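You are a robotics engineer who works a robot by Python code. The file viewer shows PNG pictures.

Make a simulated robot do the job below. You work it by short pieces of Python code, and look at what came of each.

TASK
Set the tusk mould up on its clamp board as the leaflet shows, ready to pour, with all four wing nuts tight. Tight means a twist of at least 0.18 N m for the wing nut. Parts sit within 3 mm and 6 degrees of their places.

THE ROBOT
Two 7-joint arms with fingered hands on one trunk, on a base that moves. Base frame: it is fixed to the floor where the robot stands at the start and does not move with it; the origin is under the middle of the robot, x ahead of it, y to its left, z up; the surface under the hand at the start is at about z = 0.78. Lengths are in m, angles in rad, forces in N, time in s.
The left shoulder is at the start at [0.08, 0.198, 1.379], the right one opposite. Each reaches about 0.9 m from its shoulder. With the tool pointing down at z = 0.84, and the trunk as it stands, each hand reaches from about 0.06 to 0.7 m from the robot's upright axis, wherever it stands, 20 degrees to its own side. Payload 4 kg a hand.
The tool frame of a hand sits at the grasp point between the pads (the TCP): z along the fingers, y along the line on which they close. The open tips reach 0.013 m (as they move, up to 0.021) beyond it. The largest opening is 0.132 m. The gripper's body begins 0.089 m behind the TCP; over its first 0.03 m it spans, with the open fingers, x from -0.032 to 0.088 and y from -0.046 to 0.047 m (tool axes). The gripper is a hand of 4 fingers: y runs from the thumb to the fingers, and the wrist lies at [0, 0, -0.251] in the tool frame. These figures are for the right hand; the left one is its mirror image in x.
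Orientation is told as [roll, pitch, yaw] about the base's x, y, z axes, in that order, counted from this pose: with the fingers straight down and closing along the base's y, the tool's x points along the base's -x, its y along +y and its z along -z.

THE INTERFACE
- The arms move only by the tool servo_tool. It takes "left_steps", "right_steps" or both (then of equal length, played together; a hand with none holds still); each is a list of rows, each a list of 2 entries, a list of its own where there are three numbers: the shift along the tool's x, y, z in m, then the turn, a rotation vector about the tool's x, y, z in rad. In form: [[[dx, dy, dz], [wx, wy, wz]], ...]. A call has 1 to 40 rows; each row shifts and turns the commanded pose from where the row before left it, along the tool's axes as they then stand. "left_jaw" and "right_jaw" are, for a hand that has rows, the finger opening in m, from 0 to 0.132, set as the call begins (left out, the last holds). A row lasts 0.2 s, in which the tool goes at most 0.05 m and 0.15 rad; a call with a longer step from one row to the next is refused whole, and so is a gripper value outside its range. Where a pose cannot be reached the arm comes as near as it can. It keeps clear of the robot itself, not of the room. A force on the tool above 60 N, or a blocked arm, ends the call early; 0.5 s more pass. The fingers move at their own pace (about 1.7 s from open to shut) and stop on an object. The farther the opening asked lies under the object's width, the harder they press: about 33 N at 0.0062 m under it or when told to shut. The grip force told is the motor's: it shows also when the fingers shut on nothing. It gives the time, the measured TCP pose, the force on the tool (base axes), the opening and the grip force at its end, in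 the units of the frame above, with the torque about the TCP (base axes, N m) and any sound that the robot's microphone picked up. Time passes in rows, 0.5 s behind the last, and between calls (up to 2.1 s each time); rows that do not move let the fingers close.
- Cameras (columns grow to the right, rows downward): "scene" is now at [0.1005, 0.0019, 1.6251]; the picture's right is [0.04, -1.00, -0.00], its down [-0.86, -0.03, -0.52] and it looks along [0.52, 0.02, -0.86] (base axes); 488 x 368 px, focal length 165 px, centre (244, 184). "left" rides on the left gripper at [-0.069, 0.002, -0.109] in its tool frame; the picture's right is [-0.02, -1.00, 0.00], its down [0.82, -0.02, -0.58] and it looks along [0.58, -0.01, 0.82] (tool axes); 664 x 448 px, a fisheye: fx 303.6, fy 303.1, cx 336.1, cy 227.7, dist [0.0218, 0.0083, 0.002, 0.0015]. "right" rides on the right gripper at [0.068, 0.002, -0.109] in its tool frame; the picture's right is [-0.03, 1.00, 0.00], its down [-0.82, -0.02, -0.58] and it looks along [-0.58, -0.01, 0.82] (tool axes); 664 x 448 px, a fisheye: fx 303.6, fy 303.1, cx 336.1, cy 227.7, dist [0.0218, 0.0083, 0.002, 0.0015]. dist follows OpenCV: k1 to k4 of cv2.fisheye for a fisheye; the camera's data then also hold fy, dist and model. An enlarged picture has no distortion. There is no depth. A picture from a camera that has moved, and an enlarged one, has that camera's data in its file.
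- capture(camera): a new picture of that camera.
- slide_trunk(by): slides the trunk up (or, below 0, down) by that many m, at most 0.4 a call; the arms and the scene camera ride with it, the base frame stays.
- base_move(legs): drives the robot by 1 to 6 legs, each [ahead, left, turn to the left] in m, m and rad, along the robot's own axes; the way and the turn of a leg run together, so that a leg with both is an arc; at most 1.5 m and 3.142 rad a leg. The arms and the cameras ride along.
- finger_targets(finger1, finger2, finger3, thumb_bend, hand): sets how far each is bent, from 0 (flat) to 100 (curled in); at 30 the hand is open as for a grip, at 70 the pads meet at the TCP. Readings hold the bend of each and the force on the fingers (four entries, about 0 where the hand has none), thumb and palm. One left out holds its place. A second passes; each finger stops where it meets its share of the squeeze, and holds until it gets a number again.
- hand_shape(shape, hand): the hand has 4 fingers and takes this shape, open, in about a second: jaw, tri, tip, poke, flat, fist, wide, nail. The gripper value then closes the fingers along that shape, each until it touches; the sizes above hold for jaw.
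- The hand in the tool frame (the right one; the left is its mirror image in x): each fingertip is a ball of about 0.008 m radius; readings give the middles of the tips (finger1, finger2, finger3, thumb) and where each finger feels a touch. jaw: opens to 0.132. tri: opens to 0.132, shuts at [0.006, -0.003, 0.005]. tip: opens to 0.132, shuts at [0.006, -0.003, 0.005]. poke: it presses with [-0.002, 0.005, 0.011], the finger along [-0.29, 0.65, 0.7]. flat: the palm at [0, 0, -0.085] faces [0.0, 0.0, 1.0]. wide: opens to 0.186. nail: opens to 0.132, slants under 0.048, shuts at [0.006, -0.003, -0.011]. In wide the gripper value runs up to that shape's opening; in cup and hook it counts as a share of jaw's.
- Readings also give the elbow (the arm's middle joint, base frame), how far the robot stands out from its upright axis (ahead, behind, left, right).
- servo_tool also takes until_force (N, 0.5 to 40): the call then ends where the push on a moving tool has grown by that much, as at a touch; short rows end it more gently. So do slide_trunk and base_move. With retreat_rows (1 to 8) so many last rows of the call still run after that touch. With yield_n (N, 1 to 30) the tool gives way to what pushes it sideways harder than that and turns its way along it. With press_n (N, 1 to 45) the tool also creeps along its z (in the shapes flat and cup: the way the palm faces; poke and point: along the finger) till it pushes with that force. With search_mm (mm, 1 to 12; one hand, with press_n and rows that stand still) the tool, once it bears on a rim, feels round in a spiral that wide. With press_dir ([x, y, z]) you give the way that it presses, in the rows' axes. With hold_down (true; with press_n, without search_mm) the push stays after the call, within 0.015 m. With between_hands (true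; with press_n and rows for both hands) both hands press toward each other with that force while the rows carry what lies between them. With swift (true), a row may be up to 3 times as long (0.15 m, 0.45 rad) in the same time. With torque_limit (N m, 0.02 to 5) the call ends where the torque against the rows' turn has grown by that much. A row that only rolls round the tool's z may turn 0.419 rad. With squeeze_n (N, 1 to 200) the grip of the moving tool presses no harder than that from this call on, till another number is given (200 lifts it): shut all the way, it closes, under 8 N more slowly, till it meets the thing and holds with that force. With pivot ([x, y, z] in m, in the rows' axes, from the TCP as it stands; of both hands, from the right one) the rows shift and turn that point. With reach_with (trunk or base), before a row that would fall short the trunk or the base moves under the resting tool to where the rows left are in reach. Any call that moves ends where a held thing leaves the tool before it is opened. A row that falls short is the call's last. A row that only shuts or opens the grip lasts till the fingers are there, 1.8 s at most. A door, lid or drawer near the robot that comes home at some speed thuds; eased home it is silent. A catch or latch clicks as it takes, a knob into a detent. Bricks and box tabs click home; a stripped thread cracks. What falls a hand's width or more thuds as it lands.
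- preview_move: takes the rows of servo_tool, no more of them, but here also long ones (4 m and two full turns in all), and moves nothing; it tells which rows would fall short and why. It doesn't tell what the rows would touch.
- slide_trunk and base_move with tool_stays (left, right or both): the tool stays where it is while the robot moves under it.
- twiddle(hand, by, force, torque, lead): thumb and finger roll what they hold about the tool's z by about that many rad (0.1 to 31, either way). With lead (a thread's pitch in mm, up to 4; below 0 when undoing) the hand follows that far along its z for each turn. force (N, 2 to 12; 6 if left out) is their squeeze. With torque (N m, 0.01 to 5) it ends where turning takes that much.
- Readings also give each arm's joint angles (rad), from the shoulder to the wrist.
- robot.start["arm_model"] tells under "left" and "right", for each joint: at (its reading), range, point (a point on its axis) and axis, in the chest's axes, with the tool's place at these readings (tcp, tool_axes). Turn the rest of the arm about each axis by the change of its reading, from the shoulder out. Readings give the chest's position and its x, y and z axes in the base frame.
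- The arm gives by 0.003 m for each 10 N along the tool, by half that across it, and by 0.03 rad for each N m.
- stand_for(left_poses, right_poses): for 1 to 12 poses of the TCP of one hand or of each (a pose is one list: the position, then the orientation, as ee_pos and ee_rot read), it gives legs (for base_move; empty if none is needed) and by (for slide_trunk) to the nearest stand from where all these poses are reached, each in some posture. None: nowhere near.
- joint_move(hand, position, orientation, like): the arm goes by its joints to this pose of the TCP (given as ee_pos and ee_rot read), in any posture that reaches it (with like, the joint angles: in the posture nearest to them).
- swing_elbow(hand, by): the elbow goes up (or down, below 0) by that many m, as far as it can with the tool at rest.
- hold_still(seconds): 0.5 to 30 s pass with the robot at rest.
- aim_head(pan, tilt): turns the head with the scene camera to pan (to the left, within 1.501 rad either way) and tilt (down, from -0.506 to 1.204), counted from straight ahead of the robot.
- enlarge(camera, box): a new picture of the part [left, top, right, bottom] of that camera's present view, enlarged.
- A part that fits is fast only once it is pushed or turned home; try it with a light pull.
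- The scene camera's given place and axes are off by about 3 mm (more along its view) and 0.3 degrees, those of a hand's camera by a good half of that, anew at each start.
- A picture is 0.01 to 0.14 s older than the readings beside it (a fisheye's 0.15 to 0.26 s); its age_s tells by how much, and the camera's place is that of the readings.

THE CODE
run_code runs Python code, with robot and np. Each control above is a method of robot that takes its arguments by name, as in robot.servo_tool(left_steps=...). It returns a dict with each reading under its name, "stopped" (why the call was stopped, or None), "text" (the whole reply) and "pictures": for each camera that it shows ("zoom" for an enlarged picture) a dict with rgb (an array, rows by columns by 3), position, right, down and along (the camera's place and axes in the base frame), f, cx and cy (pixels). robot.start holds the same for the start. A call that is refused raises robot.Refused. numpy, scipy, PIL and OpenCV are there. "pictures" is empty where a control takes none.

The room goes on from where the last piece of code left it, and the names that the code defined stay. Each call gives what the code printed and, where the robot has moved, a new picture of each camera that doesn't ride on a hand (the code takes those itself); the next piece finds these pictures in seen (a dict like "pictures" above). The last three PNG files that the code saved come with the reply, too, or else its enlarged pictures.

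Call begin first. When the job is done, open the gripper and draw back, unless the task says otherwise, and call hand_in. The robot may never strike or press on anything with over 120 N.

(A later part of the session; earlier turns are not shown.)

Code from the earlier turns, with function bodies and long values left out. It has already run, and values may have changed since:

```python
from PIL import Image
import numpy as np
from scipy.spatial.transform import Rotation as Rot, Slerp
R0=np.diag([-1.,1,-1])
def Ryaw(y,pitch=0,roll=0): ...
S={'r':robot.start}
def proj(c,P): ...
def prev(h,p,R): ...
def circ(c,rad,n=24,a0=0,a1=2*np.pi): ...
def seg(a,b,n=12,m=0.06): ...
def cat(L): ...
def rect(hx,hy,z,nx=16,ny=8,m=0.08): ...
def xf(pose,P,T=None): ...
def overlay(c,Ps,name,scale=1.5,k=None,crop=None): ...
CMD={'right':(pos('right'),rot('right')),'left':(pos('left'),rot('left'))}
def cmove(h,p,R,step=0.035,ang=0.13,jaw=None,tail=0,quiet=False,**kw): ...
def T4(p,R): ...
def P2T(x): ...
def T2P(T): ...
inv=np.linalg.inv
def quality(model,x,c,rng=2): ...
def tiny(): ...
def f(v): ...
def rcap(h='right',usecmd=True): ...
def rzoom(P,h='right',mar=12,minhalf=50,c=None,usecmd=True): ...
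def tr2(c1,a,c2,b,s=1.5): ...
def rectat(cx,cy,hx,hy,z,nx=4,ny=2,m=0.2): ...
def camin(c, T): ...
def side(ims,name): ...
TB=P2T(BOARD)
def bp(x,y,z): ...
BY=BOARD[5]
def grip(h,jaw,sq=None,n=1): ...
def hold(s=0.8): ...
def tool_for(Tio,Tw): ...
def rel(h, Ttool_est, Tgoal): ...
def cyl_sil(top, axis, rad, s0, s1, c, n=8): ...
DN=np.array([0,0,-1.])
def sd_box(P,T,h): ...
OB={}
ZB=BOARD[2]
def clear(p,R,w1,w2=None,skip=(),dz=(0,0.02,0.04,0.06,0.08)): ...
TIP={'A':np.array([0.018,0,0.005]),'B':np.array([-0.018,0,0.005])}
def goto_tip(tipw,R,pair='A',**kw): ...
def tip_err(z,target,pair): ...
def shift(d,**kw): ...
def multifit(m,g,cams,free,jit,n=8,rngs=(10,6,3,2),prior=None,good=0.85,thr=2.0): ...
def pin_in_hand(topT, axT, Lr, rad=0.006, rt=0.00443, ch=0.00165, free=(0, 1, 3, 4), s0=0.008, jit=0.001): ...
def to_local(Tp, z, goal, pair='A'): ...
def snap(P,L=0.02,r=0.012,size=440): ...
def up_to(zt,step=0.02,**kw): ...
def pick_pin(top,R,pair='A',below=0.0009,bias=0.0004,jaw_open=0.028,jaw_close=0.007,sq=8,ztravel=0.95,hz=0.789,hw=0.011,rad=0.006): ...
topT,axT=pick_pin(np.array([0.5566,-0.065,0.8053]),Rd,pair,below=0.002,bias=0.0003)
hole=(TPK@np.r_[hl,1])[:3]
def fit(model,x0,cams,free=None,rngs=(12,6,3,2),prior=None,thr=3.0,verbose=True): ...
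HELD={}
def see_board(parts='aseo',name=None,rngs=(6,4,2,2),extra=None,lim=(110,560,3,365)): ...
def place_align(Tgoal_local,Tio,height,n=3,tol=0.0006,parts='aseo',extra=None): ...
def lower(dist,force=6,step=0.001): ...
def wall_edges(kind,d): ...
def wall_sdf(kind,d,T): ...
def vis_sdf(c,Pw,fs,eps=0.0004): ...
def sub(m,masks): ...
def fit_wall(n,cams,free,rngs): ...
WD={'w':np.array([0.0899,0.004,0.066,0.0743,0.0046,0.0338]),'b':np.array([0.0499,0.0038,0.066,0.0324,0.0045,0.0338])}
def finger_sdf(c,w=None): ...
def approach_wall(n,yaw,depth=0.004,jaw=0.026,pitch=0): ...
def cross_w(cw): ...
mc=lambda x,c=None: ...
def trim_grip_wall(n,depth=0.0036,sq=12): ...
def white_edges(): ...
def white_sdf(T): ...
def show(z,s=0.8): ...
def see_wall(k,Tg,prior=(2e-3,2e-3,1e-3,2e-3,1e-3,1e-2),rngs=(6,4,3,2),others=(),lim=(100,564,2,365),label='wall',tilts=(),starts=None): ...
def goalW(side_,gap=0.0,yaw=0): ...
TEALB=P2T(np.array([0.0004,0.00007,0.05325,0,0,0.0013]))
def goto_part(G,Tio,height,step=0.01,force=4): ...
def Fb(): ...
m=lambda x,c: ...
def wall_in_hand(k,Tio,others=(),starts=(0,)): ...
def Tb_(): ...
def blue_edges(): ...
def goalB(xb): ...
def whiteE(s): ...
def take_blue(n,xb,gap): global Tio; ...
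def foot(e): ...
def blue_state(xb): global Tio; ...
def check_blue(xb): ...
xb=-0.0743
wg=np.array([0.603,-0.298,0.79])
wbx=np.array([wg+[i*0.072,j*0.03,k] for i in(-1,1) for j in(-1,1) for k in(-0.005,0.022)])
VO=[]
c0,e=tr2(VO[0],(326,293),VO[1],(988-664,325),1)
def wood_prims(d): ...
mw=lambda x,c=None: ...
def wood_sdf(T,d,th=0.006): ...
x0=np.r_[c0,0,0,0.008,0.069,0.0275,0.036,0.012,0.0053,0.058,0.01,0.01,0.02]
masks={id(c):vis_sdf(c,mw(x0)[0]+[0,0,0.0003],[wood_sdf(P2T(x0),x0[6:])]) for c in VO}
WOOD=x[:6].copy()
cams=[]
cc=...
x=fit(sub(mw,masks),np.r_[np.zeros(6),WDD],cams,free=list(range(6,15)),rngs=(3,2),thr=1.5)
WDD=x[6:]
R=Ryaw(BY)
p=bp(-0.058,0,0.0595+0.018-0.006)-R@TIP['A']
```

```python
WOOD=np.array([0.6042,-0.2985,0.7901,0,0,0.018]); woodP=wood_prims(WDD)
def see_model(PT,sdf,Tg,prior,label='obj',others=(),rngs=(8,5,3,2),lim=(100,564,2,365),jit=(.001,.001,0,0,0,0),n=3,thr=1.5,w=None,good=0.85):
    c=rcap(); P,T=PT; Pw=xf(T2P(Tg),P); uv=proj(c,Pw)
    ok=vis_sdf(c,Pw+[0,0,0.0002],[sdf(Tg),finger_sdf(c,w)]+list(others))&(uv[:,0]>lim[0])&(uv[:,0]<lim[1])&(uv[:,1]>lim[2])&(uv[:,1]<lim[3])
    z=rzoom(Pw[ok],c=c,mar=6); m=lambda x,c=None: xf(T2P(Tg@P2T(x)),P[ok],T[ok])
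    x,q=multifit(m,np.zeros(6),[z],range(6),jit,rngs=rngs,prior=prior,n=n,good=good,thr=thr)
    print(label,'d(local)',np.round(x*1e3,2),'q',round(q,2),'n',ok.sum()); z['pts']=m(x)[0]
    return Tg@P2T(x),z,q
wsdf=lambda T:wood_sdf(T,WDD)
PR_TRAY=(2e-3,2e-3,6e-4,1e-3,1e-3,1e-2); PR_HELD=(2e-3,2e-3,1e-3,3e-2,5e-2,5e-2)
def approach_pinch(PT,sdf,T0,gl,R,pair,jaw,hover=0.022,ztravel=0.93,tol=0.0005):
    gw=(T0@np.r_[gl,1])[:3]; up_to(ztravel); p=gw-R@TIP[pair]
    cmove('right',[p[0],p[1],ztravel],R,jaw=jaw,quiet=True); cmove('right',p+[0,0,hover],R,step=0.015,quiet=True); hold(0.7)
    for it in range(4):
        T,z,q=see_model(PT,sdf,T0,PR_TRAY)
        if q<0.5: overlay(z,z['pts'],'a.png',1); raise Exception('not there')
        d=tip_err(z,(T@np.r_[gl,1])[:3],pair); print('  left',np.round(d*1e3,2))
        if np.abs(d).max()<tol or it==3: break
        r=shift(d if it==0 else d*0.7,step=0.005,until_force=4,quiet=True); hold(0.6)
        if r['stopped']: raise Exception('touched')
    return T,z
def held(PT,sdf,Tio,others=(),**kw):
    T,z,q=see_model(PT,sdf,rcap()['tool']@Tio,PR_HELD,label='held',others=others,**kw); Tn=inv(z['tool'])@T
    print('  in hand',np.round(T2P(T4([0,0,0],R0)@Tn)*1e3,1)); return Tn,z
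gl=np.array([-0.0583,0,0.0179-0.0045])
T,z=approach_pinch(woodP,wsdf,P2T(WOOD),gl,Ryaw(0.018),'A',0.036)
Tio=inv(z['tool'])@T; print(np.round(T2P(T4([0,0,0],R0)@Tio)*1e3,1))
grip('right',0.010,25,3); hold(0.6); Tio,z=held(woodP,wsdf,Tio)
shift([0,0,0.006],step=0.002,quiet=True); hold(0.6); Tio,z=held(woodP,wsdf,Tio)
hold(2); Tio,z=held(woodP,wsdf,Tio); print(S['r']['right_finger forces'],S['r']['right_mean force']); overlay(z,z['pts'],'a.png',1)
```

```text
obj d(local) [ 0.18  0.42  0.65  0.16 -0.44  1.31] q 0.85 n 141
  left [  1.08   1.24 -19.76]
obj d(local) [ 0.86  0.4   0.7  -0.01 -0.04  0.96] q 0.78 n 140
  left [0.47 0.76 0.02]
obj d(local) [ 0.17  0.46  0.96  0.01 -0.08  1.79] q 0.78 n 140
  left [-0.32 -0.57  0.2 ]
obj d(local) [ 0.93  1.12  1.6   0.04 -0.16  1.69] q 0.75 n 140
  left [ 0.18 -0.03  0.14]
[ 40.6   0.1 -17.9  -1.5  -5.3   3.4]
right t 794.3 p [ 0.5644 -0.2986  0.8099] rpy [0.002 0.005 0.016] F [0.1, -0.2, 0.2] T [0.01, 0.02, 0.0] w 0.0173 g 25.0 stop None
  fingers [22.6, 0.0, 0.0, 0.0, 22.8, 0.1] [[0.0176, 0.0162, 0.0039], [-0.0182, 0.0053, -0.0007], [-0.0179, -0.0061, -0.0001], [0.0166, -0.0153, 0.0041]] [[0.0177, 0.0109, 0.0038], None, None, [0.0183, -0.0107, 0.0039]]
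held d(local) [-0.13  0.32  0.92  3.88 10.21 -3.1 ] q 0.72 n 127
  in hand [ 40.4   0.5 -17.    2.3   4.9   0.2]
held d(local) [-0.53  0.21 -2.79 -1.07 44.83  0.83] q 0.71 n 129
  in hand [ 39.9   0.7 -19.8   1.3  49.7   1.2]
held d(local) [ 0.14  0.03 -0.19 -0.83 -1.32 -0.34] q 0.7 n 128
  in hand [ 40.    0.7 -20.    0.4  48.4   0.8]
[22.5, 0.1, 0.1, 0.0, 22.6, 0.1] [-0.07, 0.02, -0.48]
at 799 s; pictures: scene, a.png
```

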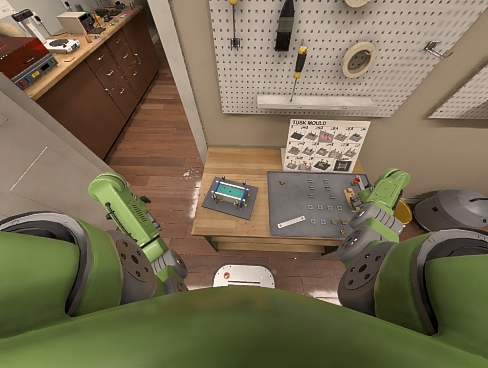

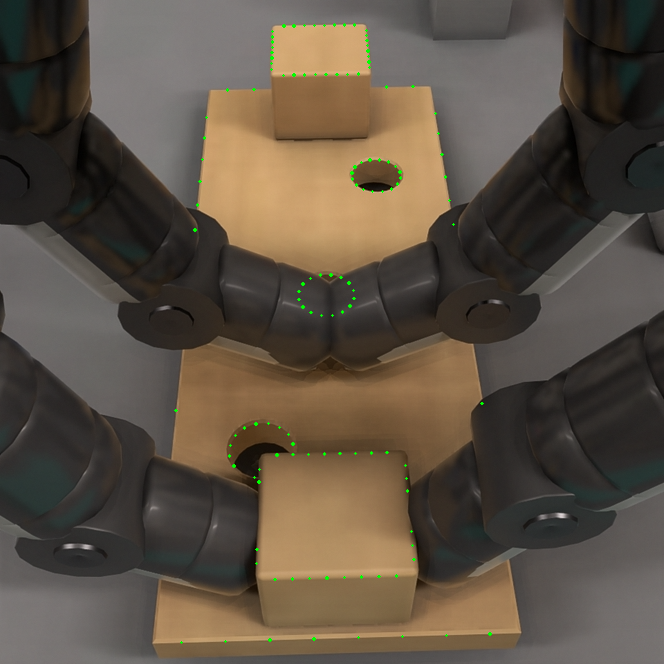

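```python
shift([0,0,0.005],step=0.002,quiet=True); hold(0.8); Tio,z=held(woodP,wsdf,Tio,jit=(.001,.001,.001,0,.02,0),n=6); print(S['r']['right_mean force'])
Tw=z['tool']@Tio; print('far end bottom z',(Tw@[0.07,0,-0.006,1])[2],'near',(Tw@[-0.07,0,-0.006,1])[2]); tiny()
```

```text
held d(local) [-0.01 -0.07 -0.06  3.06  0.93  1.34] q 0.67 n 128
  in hand [ 40.    0.6 -20.1   3.6  49.3   2.2]
[-0.39, 0.05, -0.21]
far end bottom z 0.7907453706402018 near 0.7984931739027062
at 800 s; pictures: scene, t.png
```

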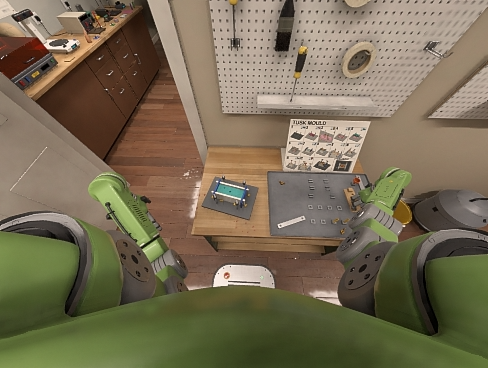

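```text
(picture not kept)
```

```python
GWD=P2T(np.array([0.0001,0.00005,0.0593,0,0,0.001]))
shift([0,0,0.03],step=0.008,quiet=True); up_to(0.96,step=0.015)
p,R=tool_for(Tio,TB@T4([0,0,0.075],np.eye(3))@GWD); cmove('right',p,R,step=0.02,ang=0.06,quiet=True); hold(0.8)
Tio,z2=held(woodP,wsdf,Tio,jit=(.001,.001,.001,0,.02,0),n=6)
HELD['wood']=(Tio@T4([0,0,-.003],np.eye(3)),[.07,.028,.003])
for i,s in enumerate((-1,1)): HELD['blk%d'%i]=(Tio@T4([s*.058,0,.009],np.eye(3)),[.01,.011,.009])
goto_part(GWD,Tio,0.035,step=0.01,force=None); goto_part(GWD,Tio,0.018,step=0.005)
Tio,z2=held(woodP,wsdf,Tio)
Tb,z,e=place_align(GWD,Tio,0.017,n=3,tol=0.0004); side([overlay(z,z['pts'],None,1),overlay(z2,z2['pts'],None,1)],'a.png')
```

```text
held d(local) [ 0.48  0.1  -3.82 -7.47 45.81 -1.27] q 0.37 n 127
  in hand [ 40.3   0.8 -23.9  -4.   95.1   1.1]
held d(local) [-0.23  0.26 -0.99  0.69 19.77  1.05] q 0.58 n 123
  in hand [ 40.    1.  -24.9  -3.2 114.9   2. ]
board d [-0.44 -0.48 -0.38 -0.01 -0.04 -0.49] q 0.89 n 82
  part vs goal [-1.58 -3.06 15.85  1.73 20.7  -6.77]
board d [-0.34 -0.11 -0.98 -0.02 -0.07  0.14] q 0.94 n 85
  part vs goal [-0.74 -0.21 16.56  7.57  6.25  3.32]
board d [ 0.46 -0.55 -0.3  -0.02 -0.05 -0.28] q 0.91 n 85
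  part vs goal [-0.33  0.32 16.49 -0.04  5.36  2.45]
board d [-0.29 -0.25  0.05 -0.03 -0.03  0.09] q 0.92 n 85
  part vs goal [ 0.14 -0.47 17.08  3.02 -1.66  3.23]
at 819 s; pictures: scene, a.png
```

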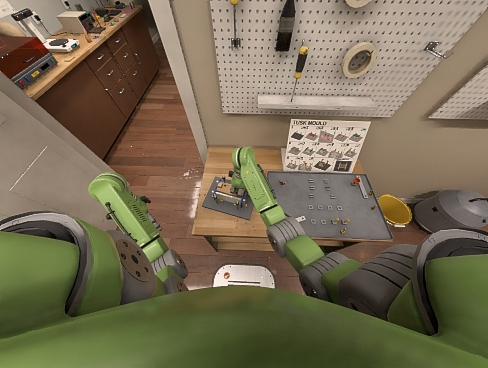

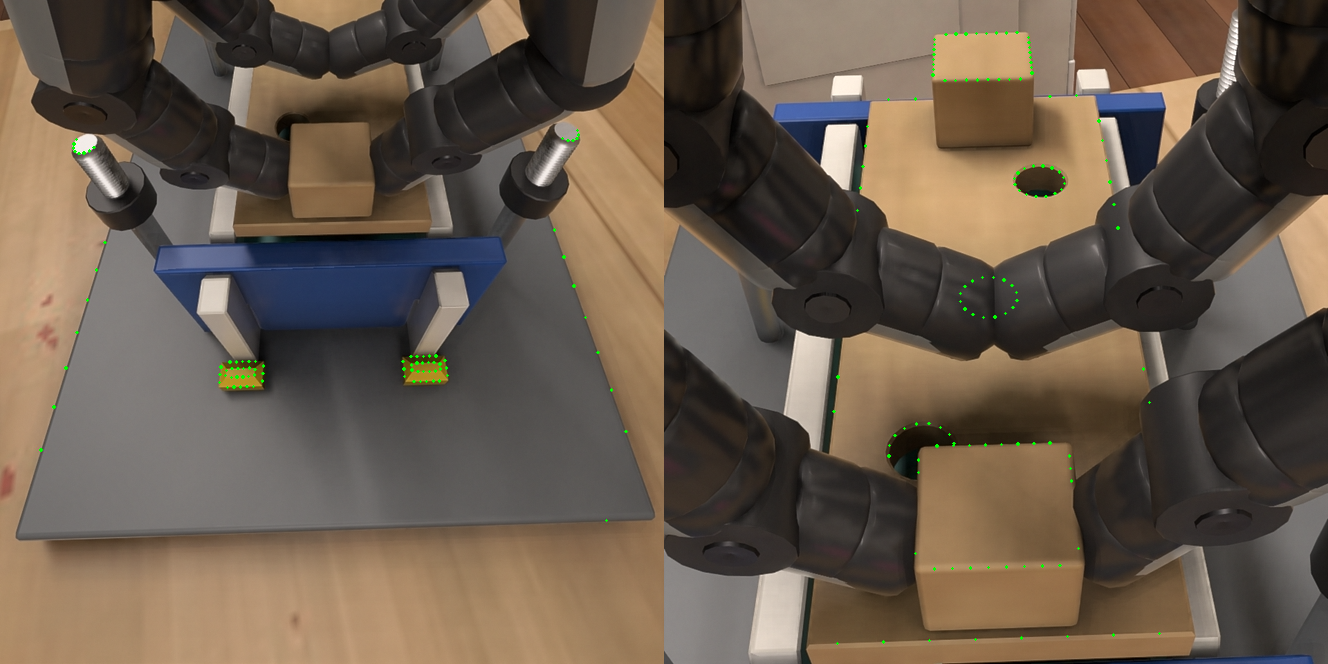

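```python
Tio,z2=held(woodP,wsdf,Tio); Tb,z,e=place_align(GWD,Tio,0.017,n=0)
if np.hypot(*e[:2])>0.0007 or abs(e[4])>0.02:
    Tb,z,e=place_align(GWD,Tio,0.017,n=2,tol=0.0005); Tio,z2=held(woodP,wsdf,Tio); Tb,z,e=place_align(GWD,Tio,0.017,n=0)
st=lower(0.010,2.5,step=0.0015); Tio,z2=held(woodP,wsdf,Tio,jit=(.001,.001,.001,0,.03,0),n=6); Tb,z,e=place_align(GWD,Tio,0,n=0)
overlay(z2,z2['pts'],'a.png',1)
```

```text
held d(local) [ -0.21  -0.58  -0.78  -0.51  10.85 -10.24] q 0.59 n 124
  in hand [ 39.7   0.4 -25.6  -4.9 125.7  -8.3]
board d [-0.29 -0.25  0.05 -0.03 -0.03  0.1 ] q 0.93 n 85
  part vs goal [-0.07 -1.05 16.3   2.53  9.22 -6.98]
board d [-0.29 -0.25  0.04 -0.03 -0.03  0.09] q 0.93 n 85
  part vs goal [-0.07 -1.05 16.3   2.53  9.22 -6.97]
board d [-0.2   0.41 -0.78 -0.02 -0.04  0.72] q 0.94 n 85
  part vs goal [-0.07 -0.21 16.45 -1.25  1.53 -5.52]
held d(local) [-1.53 -0.15 -0.16 13.31 19.18 -1.4 ] q 0.34 n 122
  in hand [ 38.1   0.3 -25.6   8.2 144.9  -9.8]
board d [-0.19  0.41 -0.78 -0.02 -0.04  0.7 ] q 0.94 n 85
  part vs goal [-1.61 -0.35 16.29 12.05 20.71 -6.94]
  >> ["stopped in row 5 (right hand): the force on the tool changed by as much as was asked; the commanded pose now lies on the row's line, as far along as the tool got"]
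lower: stopped dz -4.2 F [-0.04, 0.19, -0.37] T [0.02, -0.01, 0.0]
held d(local) [ -0.08  -0.29   1.56 -22.71 -12.84  -3.2 ] q 0.68 n 123
  in hand [ 38.3  -0.  -24.  -15.  132.1 -13.2]
board d [ 0.32  0.54  0.41 -0.01 -0.02 -0.11] q 0.93 n 83
  part vs goal [ -2.04  -0.95  14.55 -11.58   6.38 -12.03]
at 822 s; pictures: scene, a.png
```

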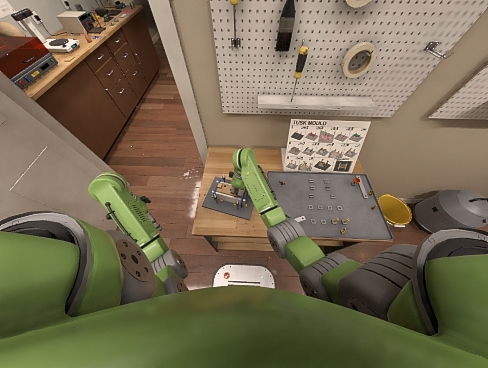

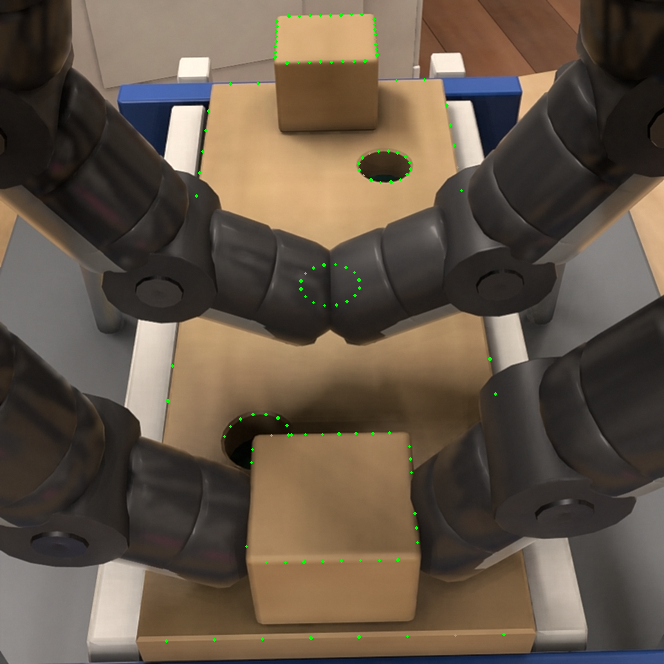

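```python
def planar_fix(G,Tb,z,Tio,e,dz=0,gain=1.0,roll=True):
    e2=e*[1-gain,1-gain,1,(1-gain) if roll else 1,1,1-gain]+[0,0,dz,0,0,0]
    p,R=rel('right',z['tool'],Tb@G@P2T(e2)@inv(Tio)); cmove('right',p,R,step=0.002,quiet=True); hold(0.6)
for it in range(3):
    planar_fix(GWD,Tb,z,Tio,e,dz=0.0008 if it==0 else 0,gain=1.0 if it==0 else 0.7)
    Tio,z2=held(woodP,wsdf,Tio,jit=(.001,.001,.001,0,.03,0),n=6); Tb,z,e=place_align(GWD,Tio,0,n=0); print(Fb())
    if abs(e[0])<0.0005 and abs(e[1])<0.0005 and abs(e[5])<0.006: break
st=lower(0.008,2.5,step=0.0015); Tio,z2=held(woodP,wsdf,Tio,jit=(.001,.001,.001,0,.03,0),n=6); Tb,z,e=place_align(GWD,Tio,0,n=0)
overlay(z2,z2['pts'],'a.png',1)
```

```text
held d(local) [ 0.16 -0.18 -0.47  9.07 20.58 -3.85] q 0.56 n 126
  in hand [ 38.4  -0.2 -24.5  -6.4 152.6 -17.4]
board d [-0.14  0.04  0.42  0.07  0.02 -0.21] q 0.98 n 89
  part vs goal [ 0.49 -0.09 14.61  8.15 32.19 -6.7 ]
[ 0.2122  0.3016 -0.43  ]
held d(local) [ 0.2  -0.08 -0.26 -5.19 -0.96 -0.5 ] q 0.59 n 128
  in hand [ 38.5  -0.3 -24.8 -11.7 151.6 -17.9]
board d [-0.1  -0.02  0.37 -0.02 -0.02 -0.26] q 0.98 n 88
  part vs goal [ 0.56 -0.04 14.56 -6.28 29.8   0.76]
[-0.2884 -0.0424 -0.14  ]
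held d(local) [-0.08 -0.05 -0.   -1.84  1.53 -0.07] q 0.54 n 126
  in hand [ 38.4  -0.3 -24.8 -13.6 153.1 -17.9]
board d [ 0.15 -0.02 -0.25  0.06 -0.   -0.18] q 0.97 n 87
  part vs goal [ 0.16  0.21 14.65  5.02 29.14  1.5 ]
[-0.0174  0.1091 -0.6   ]
lower: ran through dz -7.6 F [0.13, 0.08, -0.41] T [-0.02, 0.01, -0.01]
held d(local) [-0.52 -0.05 -0.12 -4.14 -6.53 -0.17] q 0.62 n 127
  in hand [ 37.9  -0.4 -24.8 -17.7 146.6 -18. ]
board d [-1.77  0.26  0.32  0.02  0.02 -0.13] q 1.0 n 74
  part vs goal [-0.72 -0.04  6.64  0.62 22.28  1.55]
at 829 s; pictures: scene, a.png
```

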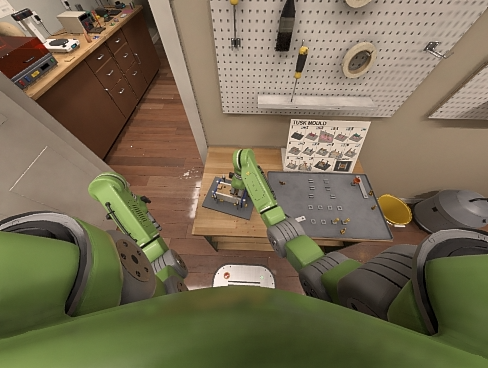

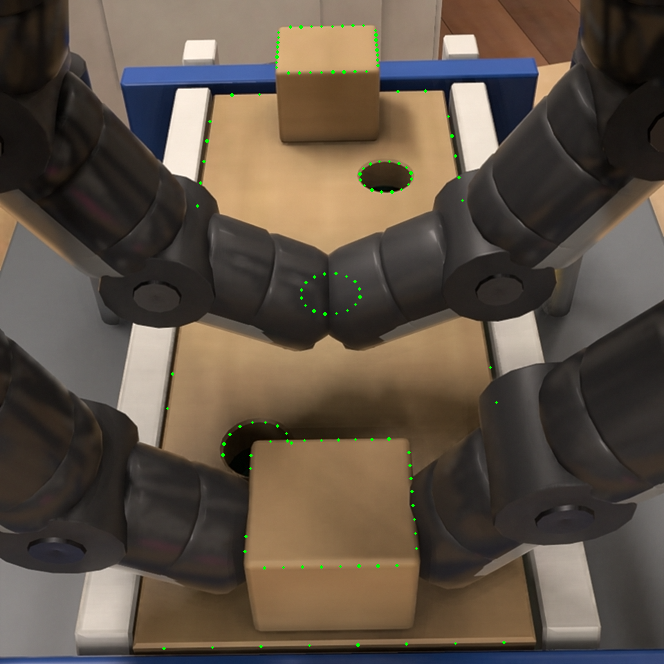

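```python
st=lower(0.009,3,step=0.0015); Tio,z2=held(woodP,wsdf,Tio,jit=(.001,.001,.001,0,.03,0),n=6); Tb,z,e=place_align(GWD,Tio,0,n=0); print(S['r']['right_finger forces'])
if e[2]<0.003:
    grip('right',0.026); HELD.clear(); shift([0,0,0.015],step=0.003,quiet=True); up_to(ZB+0.16)
    OB['wood']=wsdf(TB@GWD); ims=[]
    for a in (0,-np.pi/2):
        R=Ryaw(BY+a,-0.05); cmove('right',bp(0,0,0.16)+R[:,0]*[1,1,0]*0.01,R,quiet=True,jaw=0.132); hold(0.9)
        Tb,z=see_board(); T,z2,q=see_model(woodP,wsdf,TB@GWD,(1e-3,1e-3,1e-3,1e-2,1e-2,1e-2),others=[OB[k] for k in('wallN','wallF','blueL','blueR')])
        WOODB=T2P(inv(Tb)@z['tool']@inv(z2['tool'])@T); print('wood in board',np.round(WOODB*1e3,2)); ims.append(Image.fromarray(z2['rgb']).rotate(180))
    side(ims,'a.png')
```

```text
>> ["stopped in row 7 (right hand): the force on the tool changed by as much as was asked; the commanded pose now lies on the row's line, as far along as the tool got"]
lower: stopped dz -7.4 F [0.37, -0.05, -0.16] T [-0.02, -0.02, -0.06]
held d(local) [  0.02   1.13   1.81   7.01 -15.81  18.95] q 0.54 n 125
  in hand [ 38.2   0.8 -23.1  -7.9 131.1   1.4]
board d [-0.36 -0.44  0.05  0.02  0.   -0.33] q 0.92 n 71
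  part vs goal [-1.3   0.94  1.77  7.21  6.43 18.71]
[23.4, 0.1, 0.1, 0.0, 23.6, 0.0]
right t 833.1 p [0.5892 0.3317 0.875 ] rpy [ 0.016 -0.125  1.34 ] F [0.7, -0.6, -0.1] T [0.01, -0.05, -0.02] w 0.0257 g 0.0 stop None
  fingers [0.1, 0.0, 0.0, 0.0, 0.0, 0.1] [[0.0177, 0.0208, 0.0045], [-0.0181, 0.0195, 0.0045], [-0.0177, -0.0184, 0.0056], [0.0193, -0.0217, 0.0054]] None
board d [-0.03 -0.88 -0.23 -0.02  0.05  0.27] q 0.97 n 161
obj d(local) [-1.13  0.71 -0.31  3.66 -5.99 19.23] q 0.69 n 156
wood in board [-0.18  0.94 59.22  3.68 -6.04 19.96]
board d [-0.19 -0.3  -0.14  0.05 -0.15 -0.24] q 0.93 n 185
obj d(local) [-1.31  0.7   0.11  0.23  0.65 17.7 ] q 0.96 n 136
wood in board [-0.86  0.64 59.55  0.18  0.81 18.94]
at 841 s; pictures: scene, a.png
```

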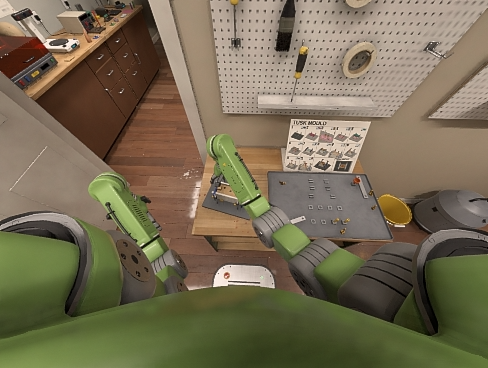

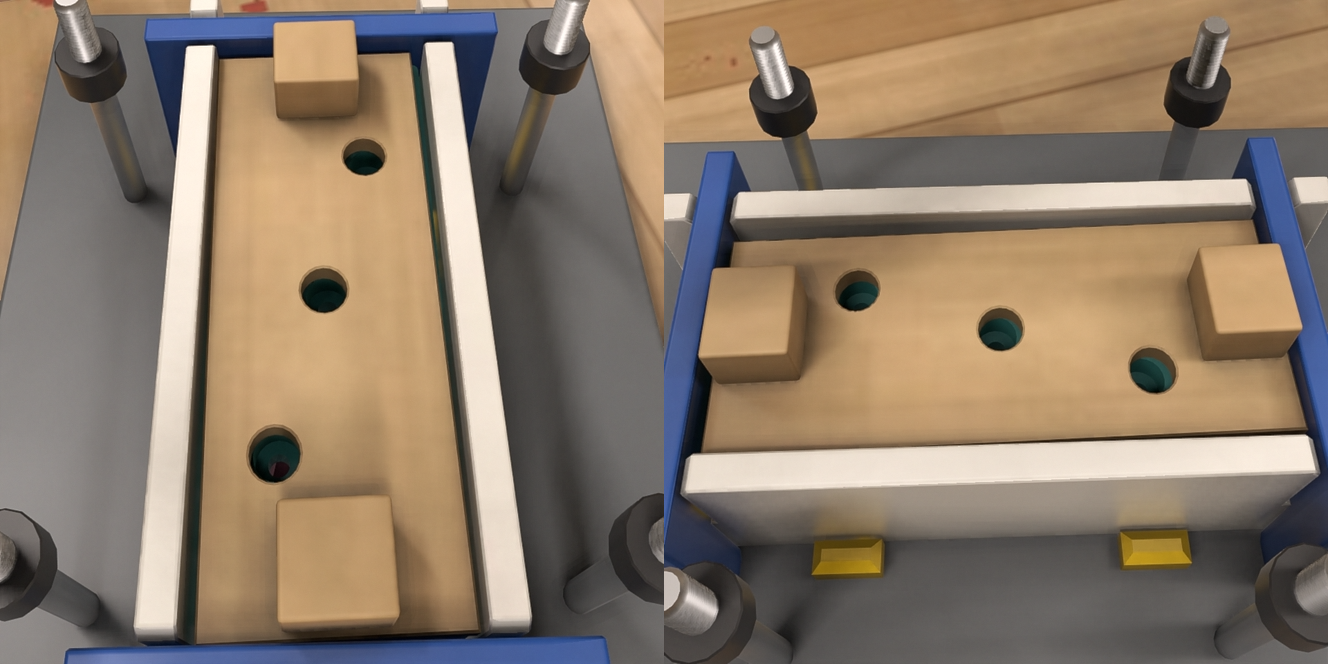

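```python
OTH=lambda:[OB[k] for k in('wallN','wallF','blueL','blueR')]+[OB[k] for k in OB if k.startswith(('stud','collar'))]
def wood_state():
    global WOODB
    Tb,z=see_board(); T,z2,q=see_model(woodP,wsdf,TB@P2T(WOODB*[1,1,1,0,0,1]),(1e-3,1e-3,5e-4,2e-3,2e-3,1e-2),others=OTH())
    WOODB=T2P(inv(Tb)@z['tool']@inv(z2['tool'])@T); Tw=P2T(WOODB)
    print('wood in board',np.round(WOODB*1e3,2),'blocks',np.round((Tw@[.058,0,0,1])[:2]*1e3,2),np.round((Tw@[-.058,0,0,1])[:2]*1e3,2)); return Tb,z,z2
R=Ryaw(BY); gl=(P2T(WOODB)@[0.0583,0,0.0179-0.003,1])[:3]
print(clear(bp(*gl)-R@TIP['B'],R,0.027,skip=('wood',)))
goto_tip(bp(*gl)+[0,0,0.07],R,'B',jaw=0.028,quiet=True); goto_tip(bp(*gl)+[0,0,0.016],R,'B',step=0.012,quiet=True); hold(0.7)
for it in range(3):
    Tb,z,z2=wood_state(); gl=(P2T(WOODB)@[0.0583,0,0.0179-0.003,1])[:3]; d=to_local(Tb,z,gl,'B'); print(d*1e3)
    if np.abs(d).max()<0.0005 or it==2: break
    r=shift(d*(1 if it==0 else 0.7),step=0.003,until_force=3,quiet=True); hold(0.6)
grip('right',0.016,8,3); hold(0.6); print(S['r']['right_finger forces']); Tb,z,z2=wood_state()
overlay(z2,z2['pts'],'a.png',1)
```

```text
(np.float64(0.9), 'wallN', 'B2')
board d [-0.04  0.2  -0.72  0.   -0.01 -0.01] q 1.0 n 24
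obj d(local) [ 0.28  0.49 -0.27 -0.09 -0.73  1.72] q 0.72 n 97
wood in board [-0.77  1.04 60.   -0.09 -0.73 20.67] blocks [57.21  2.24] [-58.76  -0.15]
[  0.0075  -0.2349 -15.6733]
board d [ 0.07 -0.02 -0.11 -0.   -0.01 -0.01] q 1.0 n 20
obj d(local) [-0.29 -0.11  0.1   0.29 -0.99 -0.46] q 0.79 n 92
wood in board [-1.07  1.   60.22  0.29 -0.99 20.23] blocks [56.92  2.18] [-59.05  -0.17]
[-0.0622 -0.0157  0.6956]
board d [ 0.03 -0.01  0.04 -0.   -0.01 -0.01] q 1.0 n 20
obj d(local) [-0.05 -0.05  0.07  0.28 -0.96  0.08] q 0.77 n 92
wood in board [-1.11  0.99 60.25  0.28 -0.95 20.31] blocks [56.88  2.17] [-59.1   -0.19]
[-0.0868 -0.0478  0.6808]
right t 850.9 p [0.6066 0.4098 0.8762] rpy [-0.006 -0.002  1.325] F [0.8, -0.1, 0.3] T [0.0, -0.04, 0.01] w 0.017 g 0.1 stop None
  fingers [0.0, 1.8, 2.1, 0.1, 0.0, 0.0] [[0.0172, 0.0155, 0.0049], [-0.0177, 0.0167, 0.0056], [-0.0179, -0.0179, 0.0059], [0.018, -0.0162, 0.005]] [None, [-0.0192, 0.011, 0.0061], [-0.0182, -0.0111, 0.0065], None]
[0.0, 2.5, 3.0, 0.0, 0.0, 0.0]
board d [-0.06  0.01 -0.08  0.   -0.01  0.01] q 1.0 n 20
obj d(local) [-0.02  0.04 -0.11  0.01 -0.86  0.27] q 0.78 n 76
wood in board [-1.13  0.97 60.22  0.01 -0.85 20.57] blocks [56.86  2.17] [-59.12  -0.22]
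at 852 s; pictures: scene, a.png
```

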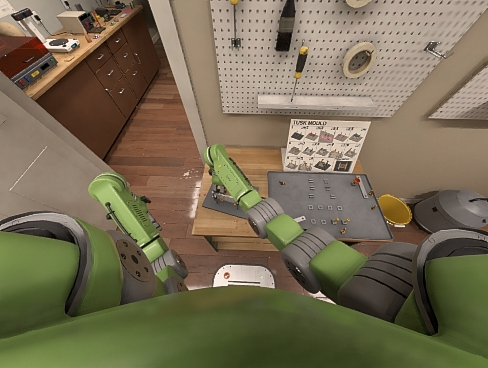

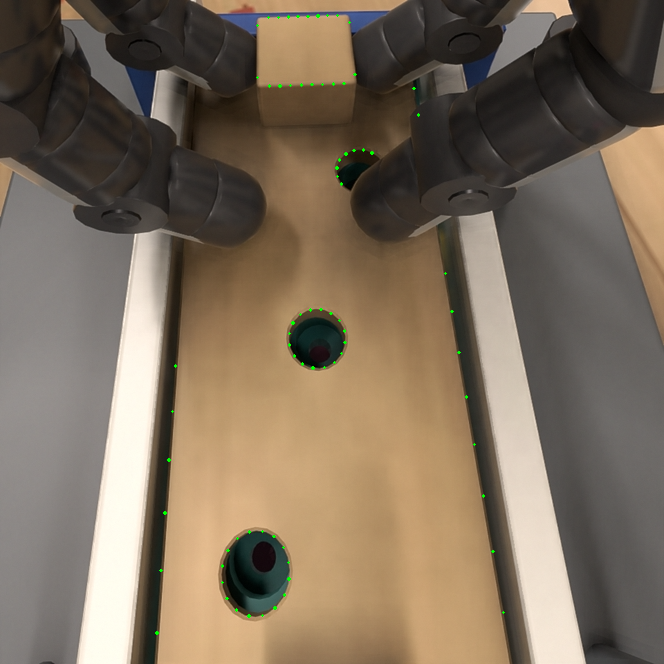

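```python
hold(0.5); print(S['r']['right_finger forces'])
p,R=CMD['right']; dR=Rot.from_euler('z',-0.02).as_matrix(); piv=p+R@TIP['B']
cmove('right',piv+TB[:3,:3]@[0.0012,-0.0019,0]+dR@(p-piv),dR@R,step=0.0007,quiet=True); r=hold(0.7); print(Fb(),r['right_finger forces'])
WOODB=np.array([0,0,0.0595,0,0,0.0]); Tb,z,z2=wood_state()
grip('right',0.027); shift([0,0,0.015],step=0.003,quiet=True); up_to(ZB+0.16)
R=Ryaw(BY-np.pi/2,0.1); cmove('right',bp(0,0,0.16)+R[:,0]*[1,1,0]*0.01,R,quiet=True,jaw=0.132); hold(0.9)
WOODB[2]=0.0594; Tb,z,z2=wood_state(); overlay(z2,z2['pts'],'a.png',1.3)
```

```text
[0.1, 3.0, 3.4, 0.0, 0.0, 0.1]
[-0.0007  0.1649 -0.64  ] [0.1, 4.7, 4.8, 0.0, 0.1, 0.1]
board d [-0.36  0.09  0.07  0.   -0.    0.04] q 1.0 n 21
obj d(local) [ 0.95  0.29  0.79 -0.05 -0.24  2.09] q 0.75 n 81
wood in board [ 0.95 -0.08 60.22 -0.05 -0.24  2.05] blocks [58.95  0.04] [-57.05  -0.19]
right t 854.6 p [0.6088 0.4114 0.8751] rpy [-0.003  0.003  1.304] F [0.2, 0.2, -0.3] T [-0.02, 0.0, 0.03] w 0.0271 g 0.0 stop None
  fingers [0.1, 0.3, 0.3, 0.0, 0.1, 0.0] [[0.0179, 0.0209, 0.0048], [-0.0178, 0.0181, 0.0046], [-0.0184, -0.0174, 0.0043], [0.0173, -0.0213, 0.0049]] [None, [-0.0192, 0.0108, 0.0045], [-0.0177, -0.0111, 0.0035], None]
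board d [ 0.38 -0.88  0.18  0.06  0.13 -0.11] q 0.96 n 182
obj d(local) [-0.28 -0.84  0.4   0.34  0.12 -2.02] q 0.91 n 136
wood in board [ 1.41 -0.33 59.62  0.28 -0.02  0.15] blocks [59.41 -0.32] [-56.59  -0.34]
at 861 s; pictures: scene, a.png
```

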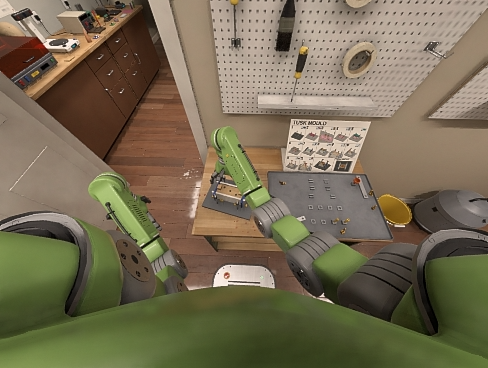

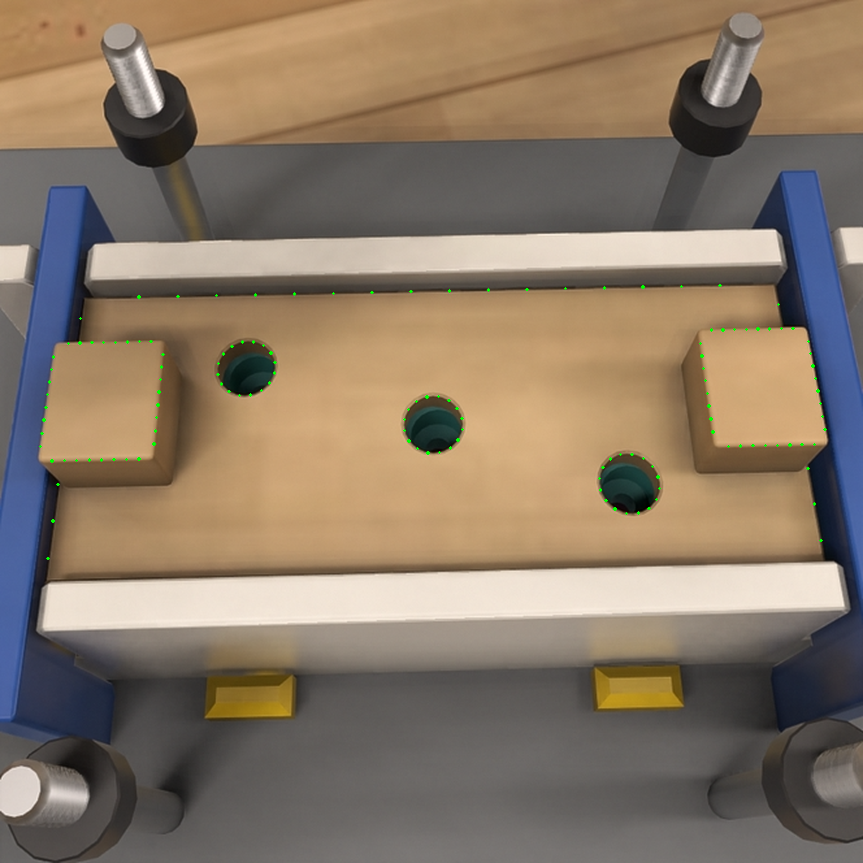

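```python
OB['wood']=wsdf(TB@P2T(WOODB))
up_to(0.97); cmove('right',[0.48,-0.1,0.96],Ryaw(0),quiet=True,jaw=0.1)
vg=np.array([0.4775,-0.195,0.81]); vb=np.array([vg+[i*0.012,j*0.04,k] for i in(-1,1) for j in(-1,1) for k in(-0.026,0.03)])
VV=[]
for yaw,pi in [(0,-0.3),(1.1,-0.2),(-1.1,-0.2)]:
    R=Ryaw(yaw,pi); p=vg-R@np.array([0.0,0,0.095]); t=prev('right',p,R)
    if 'every row' not in t: print(yaw,t[:200]); continue
    cmove('right',p,R,quiet=True); hold(0.9); VV.append(rzoom(vb,mar=10))
side([Image.fromarray(v['rgb']).rotate(180) for v in VV[:2]],'a.png')
```

```text
at 876 s; pictures: scene, a.png
```

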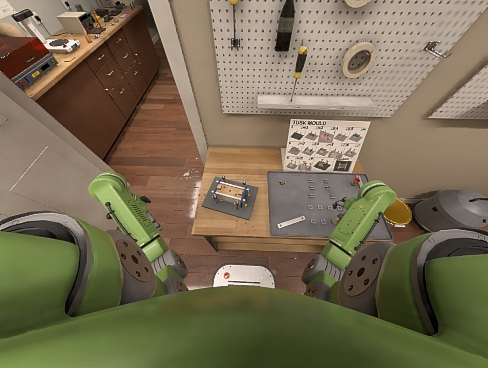

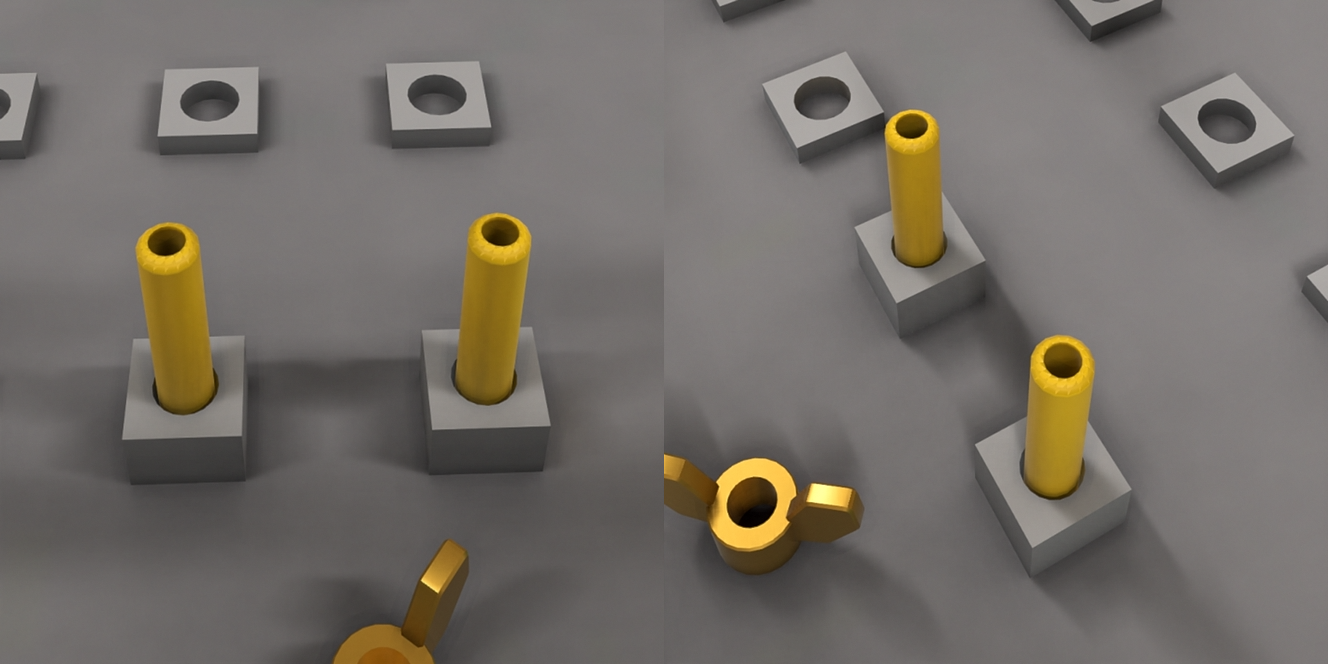

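```python
def m_vent(x,c):
    cx,cy,zt,rb,rad,hx,hy,hz,hw=x; top=np.array([cx,cy,zt]); P,T=cat(rect(hw,hw,hz,6,6,0.1))
    return cat([circ(top,rb,20),cyl_sil(top,DN,rad,0.003,0.028,c,12),(P+[hx,hy,0],T)])
VENT={}
for n,a,b in [('v1',(166,239),(912-664,125)),('v2',(499,231),(1062-664,360))]:
    P,e=tr2(VV[0],a,VV[1],b,1); print(P,e)
    x=fit(m_vent,[P[0],P[1],P[2],0.003,0.0049,P[0],P[1],0.799,0.010],VV,rngs=(10,6,3)); VENT[n]=x
side([overlay(c,[m_vent(x,c)[0] for x in VENT.values()],None,0.8) for c in VV[:2]],'a.png')
for s in(1,-1):
    out=[]
    for a in range(-180,180,30):
        for pair,pi in(('A',-0.28),):
            R=Ryaw(BY+np.radians(a),pi); p=bp(s*.036,-s*.012,0.088)-R@TIP[pair]; out.append((a,float(clear(p,R,0.01,0)[0]),float(clear(p,R,0.022)[0])))
    print(s,out)
```

```text
[ 0.4777 -0.1694  0.8363] [0.03, 0.03]
fit n 194 of 204 med px 0.49 x [ 0.4778 -0.1694  0.8359  0.0029  0.0049  0.4777 -0.1695  0.7981  0.01  ]
[ 0.478  -0.2213  0.836 ] [0.03, 0.03]
fit n 195 of 204 med px 0.42 x [ 0.4782 -0.2214  0.8358  0.0029  0.0049  0.4782 -0.2214  0.7979  0.01  ]
1 [(-180, 9.4, 9.4), (-150, 9.6, 10.4), (-120, 5.1, 4.9), (-90, 2.5, 2.5), (-60, 2.8, 2.4), (-30, 4.8, 1.7), (0, 9.4, 9.4), (30, 9.6, 7.5), (60, 5.1, 6.7), (90, 2.5, 2.5), (120, 2.8, 2.4), (150, 4.8, 3.3)]
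-1 [(-180, 7.2, 7.2), (-150, 9.2, 7.5), (-120, 5.2, 7.2), (-90, 2.6, 2.6), (-60, 2.4, 2.4), (-30, 3.4, 2.6), (0, 7.2, 7.2), (30, 9.2, 10.4), (60, 5.2, 4.9), (90, 2.6, 2.6), (120, 2.4, 2.4), (150, 3.4, 1.7)]
at 876 s; pictures: a.png
```

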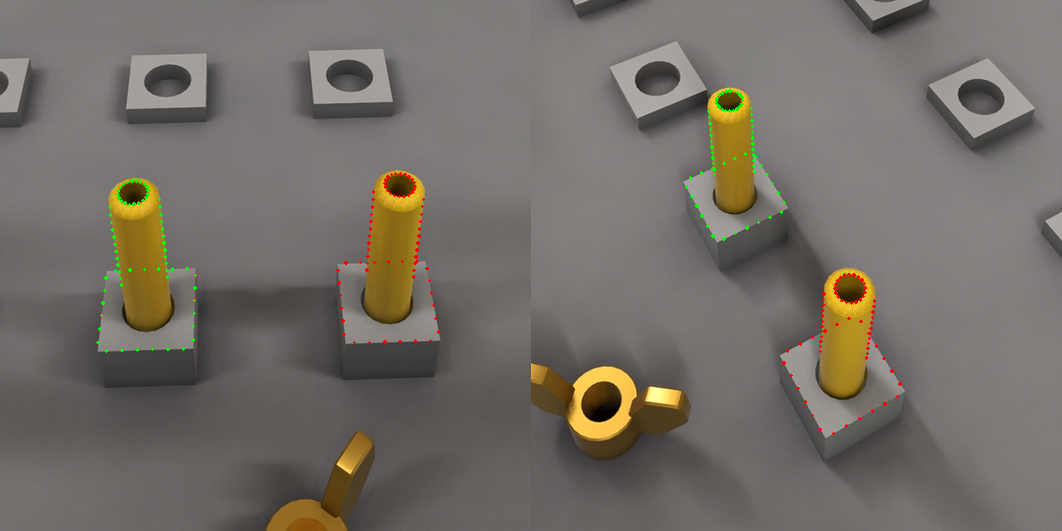

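```python
LrV=0.0488; VK=dict(rad=0.0049,rt=0.0029,s0=0.012); Rv=Ryaw(BY,-0.28)
def see_wood():
    T,z,q=see_model(woodP,wsdf,TB@P2T(WOODB*[1,1,1,0,0,1]),(1e-3,1e-3,4e-4,1e-3,1e-3,3e-3),others=OTH(),label='wood'); return T,z
def tube_align(hl,height,Lr=LrV,ch=0.0016,**kw):
    global topT,axT
    Tp,z=see_wood(); topT,axT,z2,im=pin_in_hand(topT,axT,Lr,ch=ch,**kw)
    bot=(z['tool']@np.r_[topT+axT*(Lr+ch),1])[:3]; hw=(Tp@np.r_[hl,1])[:3]
    d=hw+[0,0,height]-bot; aw=z['tool'][:3,:3]@axT; print('   needed shift mm',np.round(d*1e3,2)); return d,z,Tp,im,aw
def fix_tube(d,aw,Lr=LrV,gain=1.0):
    # turn about the foot so that the tube stands upright, and shift
    p,R=CMD['right']; footw=p+R@(topT+axT*(Lr+0.0016)); rv=np.cross(aw,DN); rv=rv if np.linalg.norm(rv)>0.012 else rv*0
    dR=Rot.from_rotvec(rv).as_matrix(); cmove('right',footw+d*gain+dR@(p-footw),dR@R,step=0.004,quiet=True); hold(0.6)
def get_tube(n,hl):
    global topT,axT,hole
    topT,axT=pick_pin(np.r_[VENT[n][:2],0.8343],Rv,'A',below=0.004,bias=0.0001,jaw_open=0.026,jaw_close=0.005,sq=8,hz=0.798,hw=0.010,rad=0.0049); hold(0.5)
    shift([0,0,0.018],step=0.003,quiet=True); OB.pop('tray_'+n); up_to(0.985,step=0.025)
    hole=(TB@P2T(WOODB)@np.r_[hl,1])[:3]; p=hole-Rv@(topT+axT*(LrV+0.0016))
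    cmove('right',[p[0],p[1],0.985],Rv,step=0.03,quiet=True); cmove('right',p+[0,0,0.022],Rv,step=0.015,quiet=True)
    r=cmove('right',p+[0,0,0.005],Rv,step=0.005,quiet=True,until_force=3); hold(0.6)
    return tube_align(hl,0.002,**VK)
hl=np.array([0.036,-0.012,0]); d,z,Tp,im,aw=get_tube('v1',hl); side([im,overlay(z,z['pts'],None,0.8)],'a.png')
```

```text
holder d [-0.42  0.94 -0.27] q 0.84 pin d [-0.36  1.05 -0.27] q 0.88
holder d [-0.79 -0.97 -0.38] q 0.84 pin d [-0.73 -0.75 -0.38] q 0.68
  left [-0.23 -0.07 -0.05]
  before pinch [17.11  0.18  1.15]
right t 886.9 p [ 0.482  -0.1536  0.8404] rpy [-0.007 -0.282  1.321] F [-0.6, 0.1, -0.4] T [-0.02, 0.0, 0.0] w 0.0068 g 8.1 stop None
  fingers [6.2, 0.0, 0.1, 0.0, 6.4, 0.1] [[0.0175, 0.0096, 0.0048], [-0.0184, 0.0058, 0.0031], [-0.0184, -0.0062, 0.0035], [0.0187, -0.0098, 0.0053]] [[0.0182, 0.0049, 0.0051], None, None, [0.0182, -0.0042, 0.0052]]
wood d(local) [-0.4   0.47 -0.12 -0.09  0.04  0.95] q 0.48 n 69
pin top in tool [17.16  0.17  1.15] bottom [31.04  0.75 47.93] world axis [-0.006 -0.006 -1.   ] q 0.59
   needed shift mm [-0.97  0.32 -3.59]
at 899 s; pictures: scene, a.png
```

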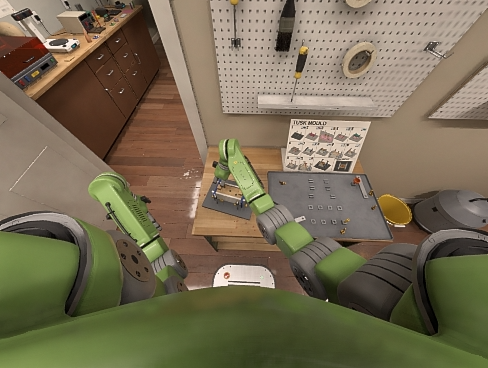

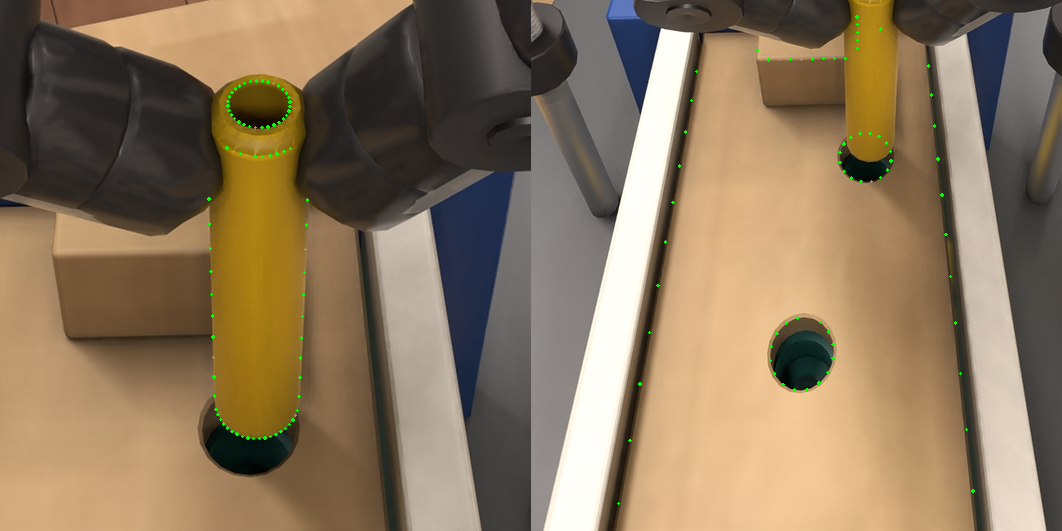

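```python
def insert_tube(hl,d,aw,depth=0.018):
    global z,Tp
    off=(P2T(WOODB*[1,1,1,0,0,1])@np.r_[hl,1])[:2]-(TEALB@np.r_[hl,1])[:2]; h2=hl-np.r_[off*0.5,0]; print('wood-teal',off*1e3)
    for it in range(3):
        d,z,Tp,im,aw=tube_align(h2,0.0015,**VK)
        if (np.hypot(*d[:2])<0.00045 and abs(d[2])<0.0008) or it==2: break
        fix_tube(d,aw,gain=1 if it==0 else 0.6)
    st=lower(0.005,3,step=0.0015)
    if not st:
        shift(-TB[:3,:3]@np.r_[off*0.5,0],quiet=True); st=lower(depth-0.003,3,step=0.0015)
    Tp,z=see_wood(); tp=(inv(Tp)@z['tool']@np.r_[topT,1])[:3]; print('ring over wood',tp*1e3,'foot depth',(tp[2]-LrV-0.0016)*1e3,'F',Fb(),S['r']['right_finger forces'])
    return im,tp[2]-LrV-0.0016
im,dep=insert_tube(hl,d,aw); side([im,snap(hole+[0,0,0.035],0.035,0.012,531)],'a.png')
```

```text
wood-teal [ 0.9982 -0.4405]
wood d(local) [-0.41  0.48 -0.08 -0.09  0.08  1.11] q 0.49 n 69
pin top in tool [17.16  0.17  1.15] bottom [31.04  0.75 47.93] world axis [-0.006 -0.006 -1.   ] q 0.56
   needed shift mm [-1.32 -0.13 -4.05]
wood d(local) [ 0.02  0.77 -0.56 -0.09  0.12 -1.88] q 0.41 n 64
pin top in tool [17.16  0.18  1.15] bottom [31.04  0.75 47.93] world axis [-0.007 -0.007 -1.   ] q 0.57
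   needed shift mm [ 0.06  0.16 -0.07]
lower: ran through dz -5.0 F [0.07, -0.02, -0.12] T [0.02, -0.01, 0.0]
  >> ["stopped in row 11 (right hand): the force on the tool changed by as much as was asked; the commanded pose now lies on the row's line, as far along as the tool got"]
lower: stopped dz -12.2 F [0.01, -0.01, 0.61] T [0.02, -0.01, -0.03]
wood d(local) [ 0.21  1.4  -0.25  0.1  -0.11 -0.43] q 0.43 n 70
ring over wood [ 34.662  -12.5671  34.3586] foot depth -16.041390571892283 F [-0.0072 -0.0122  0.61  ] [7.2, 0.1, 0.0, 0.0, 7.2, 0.0]
at 906 s; pictures: scene, a.png
```

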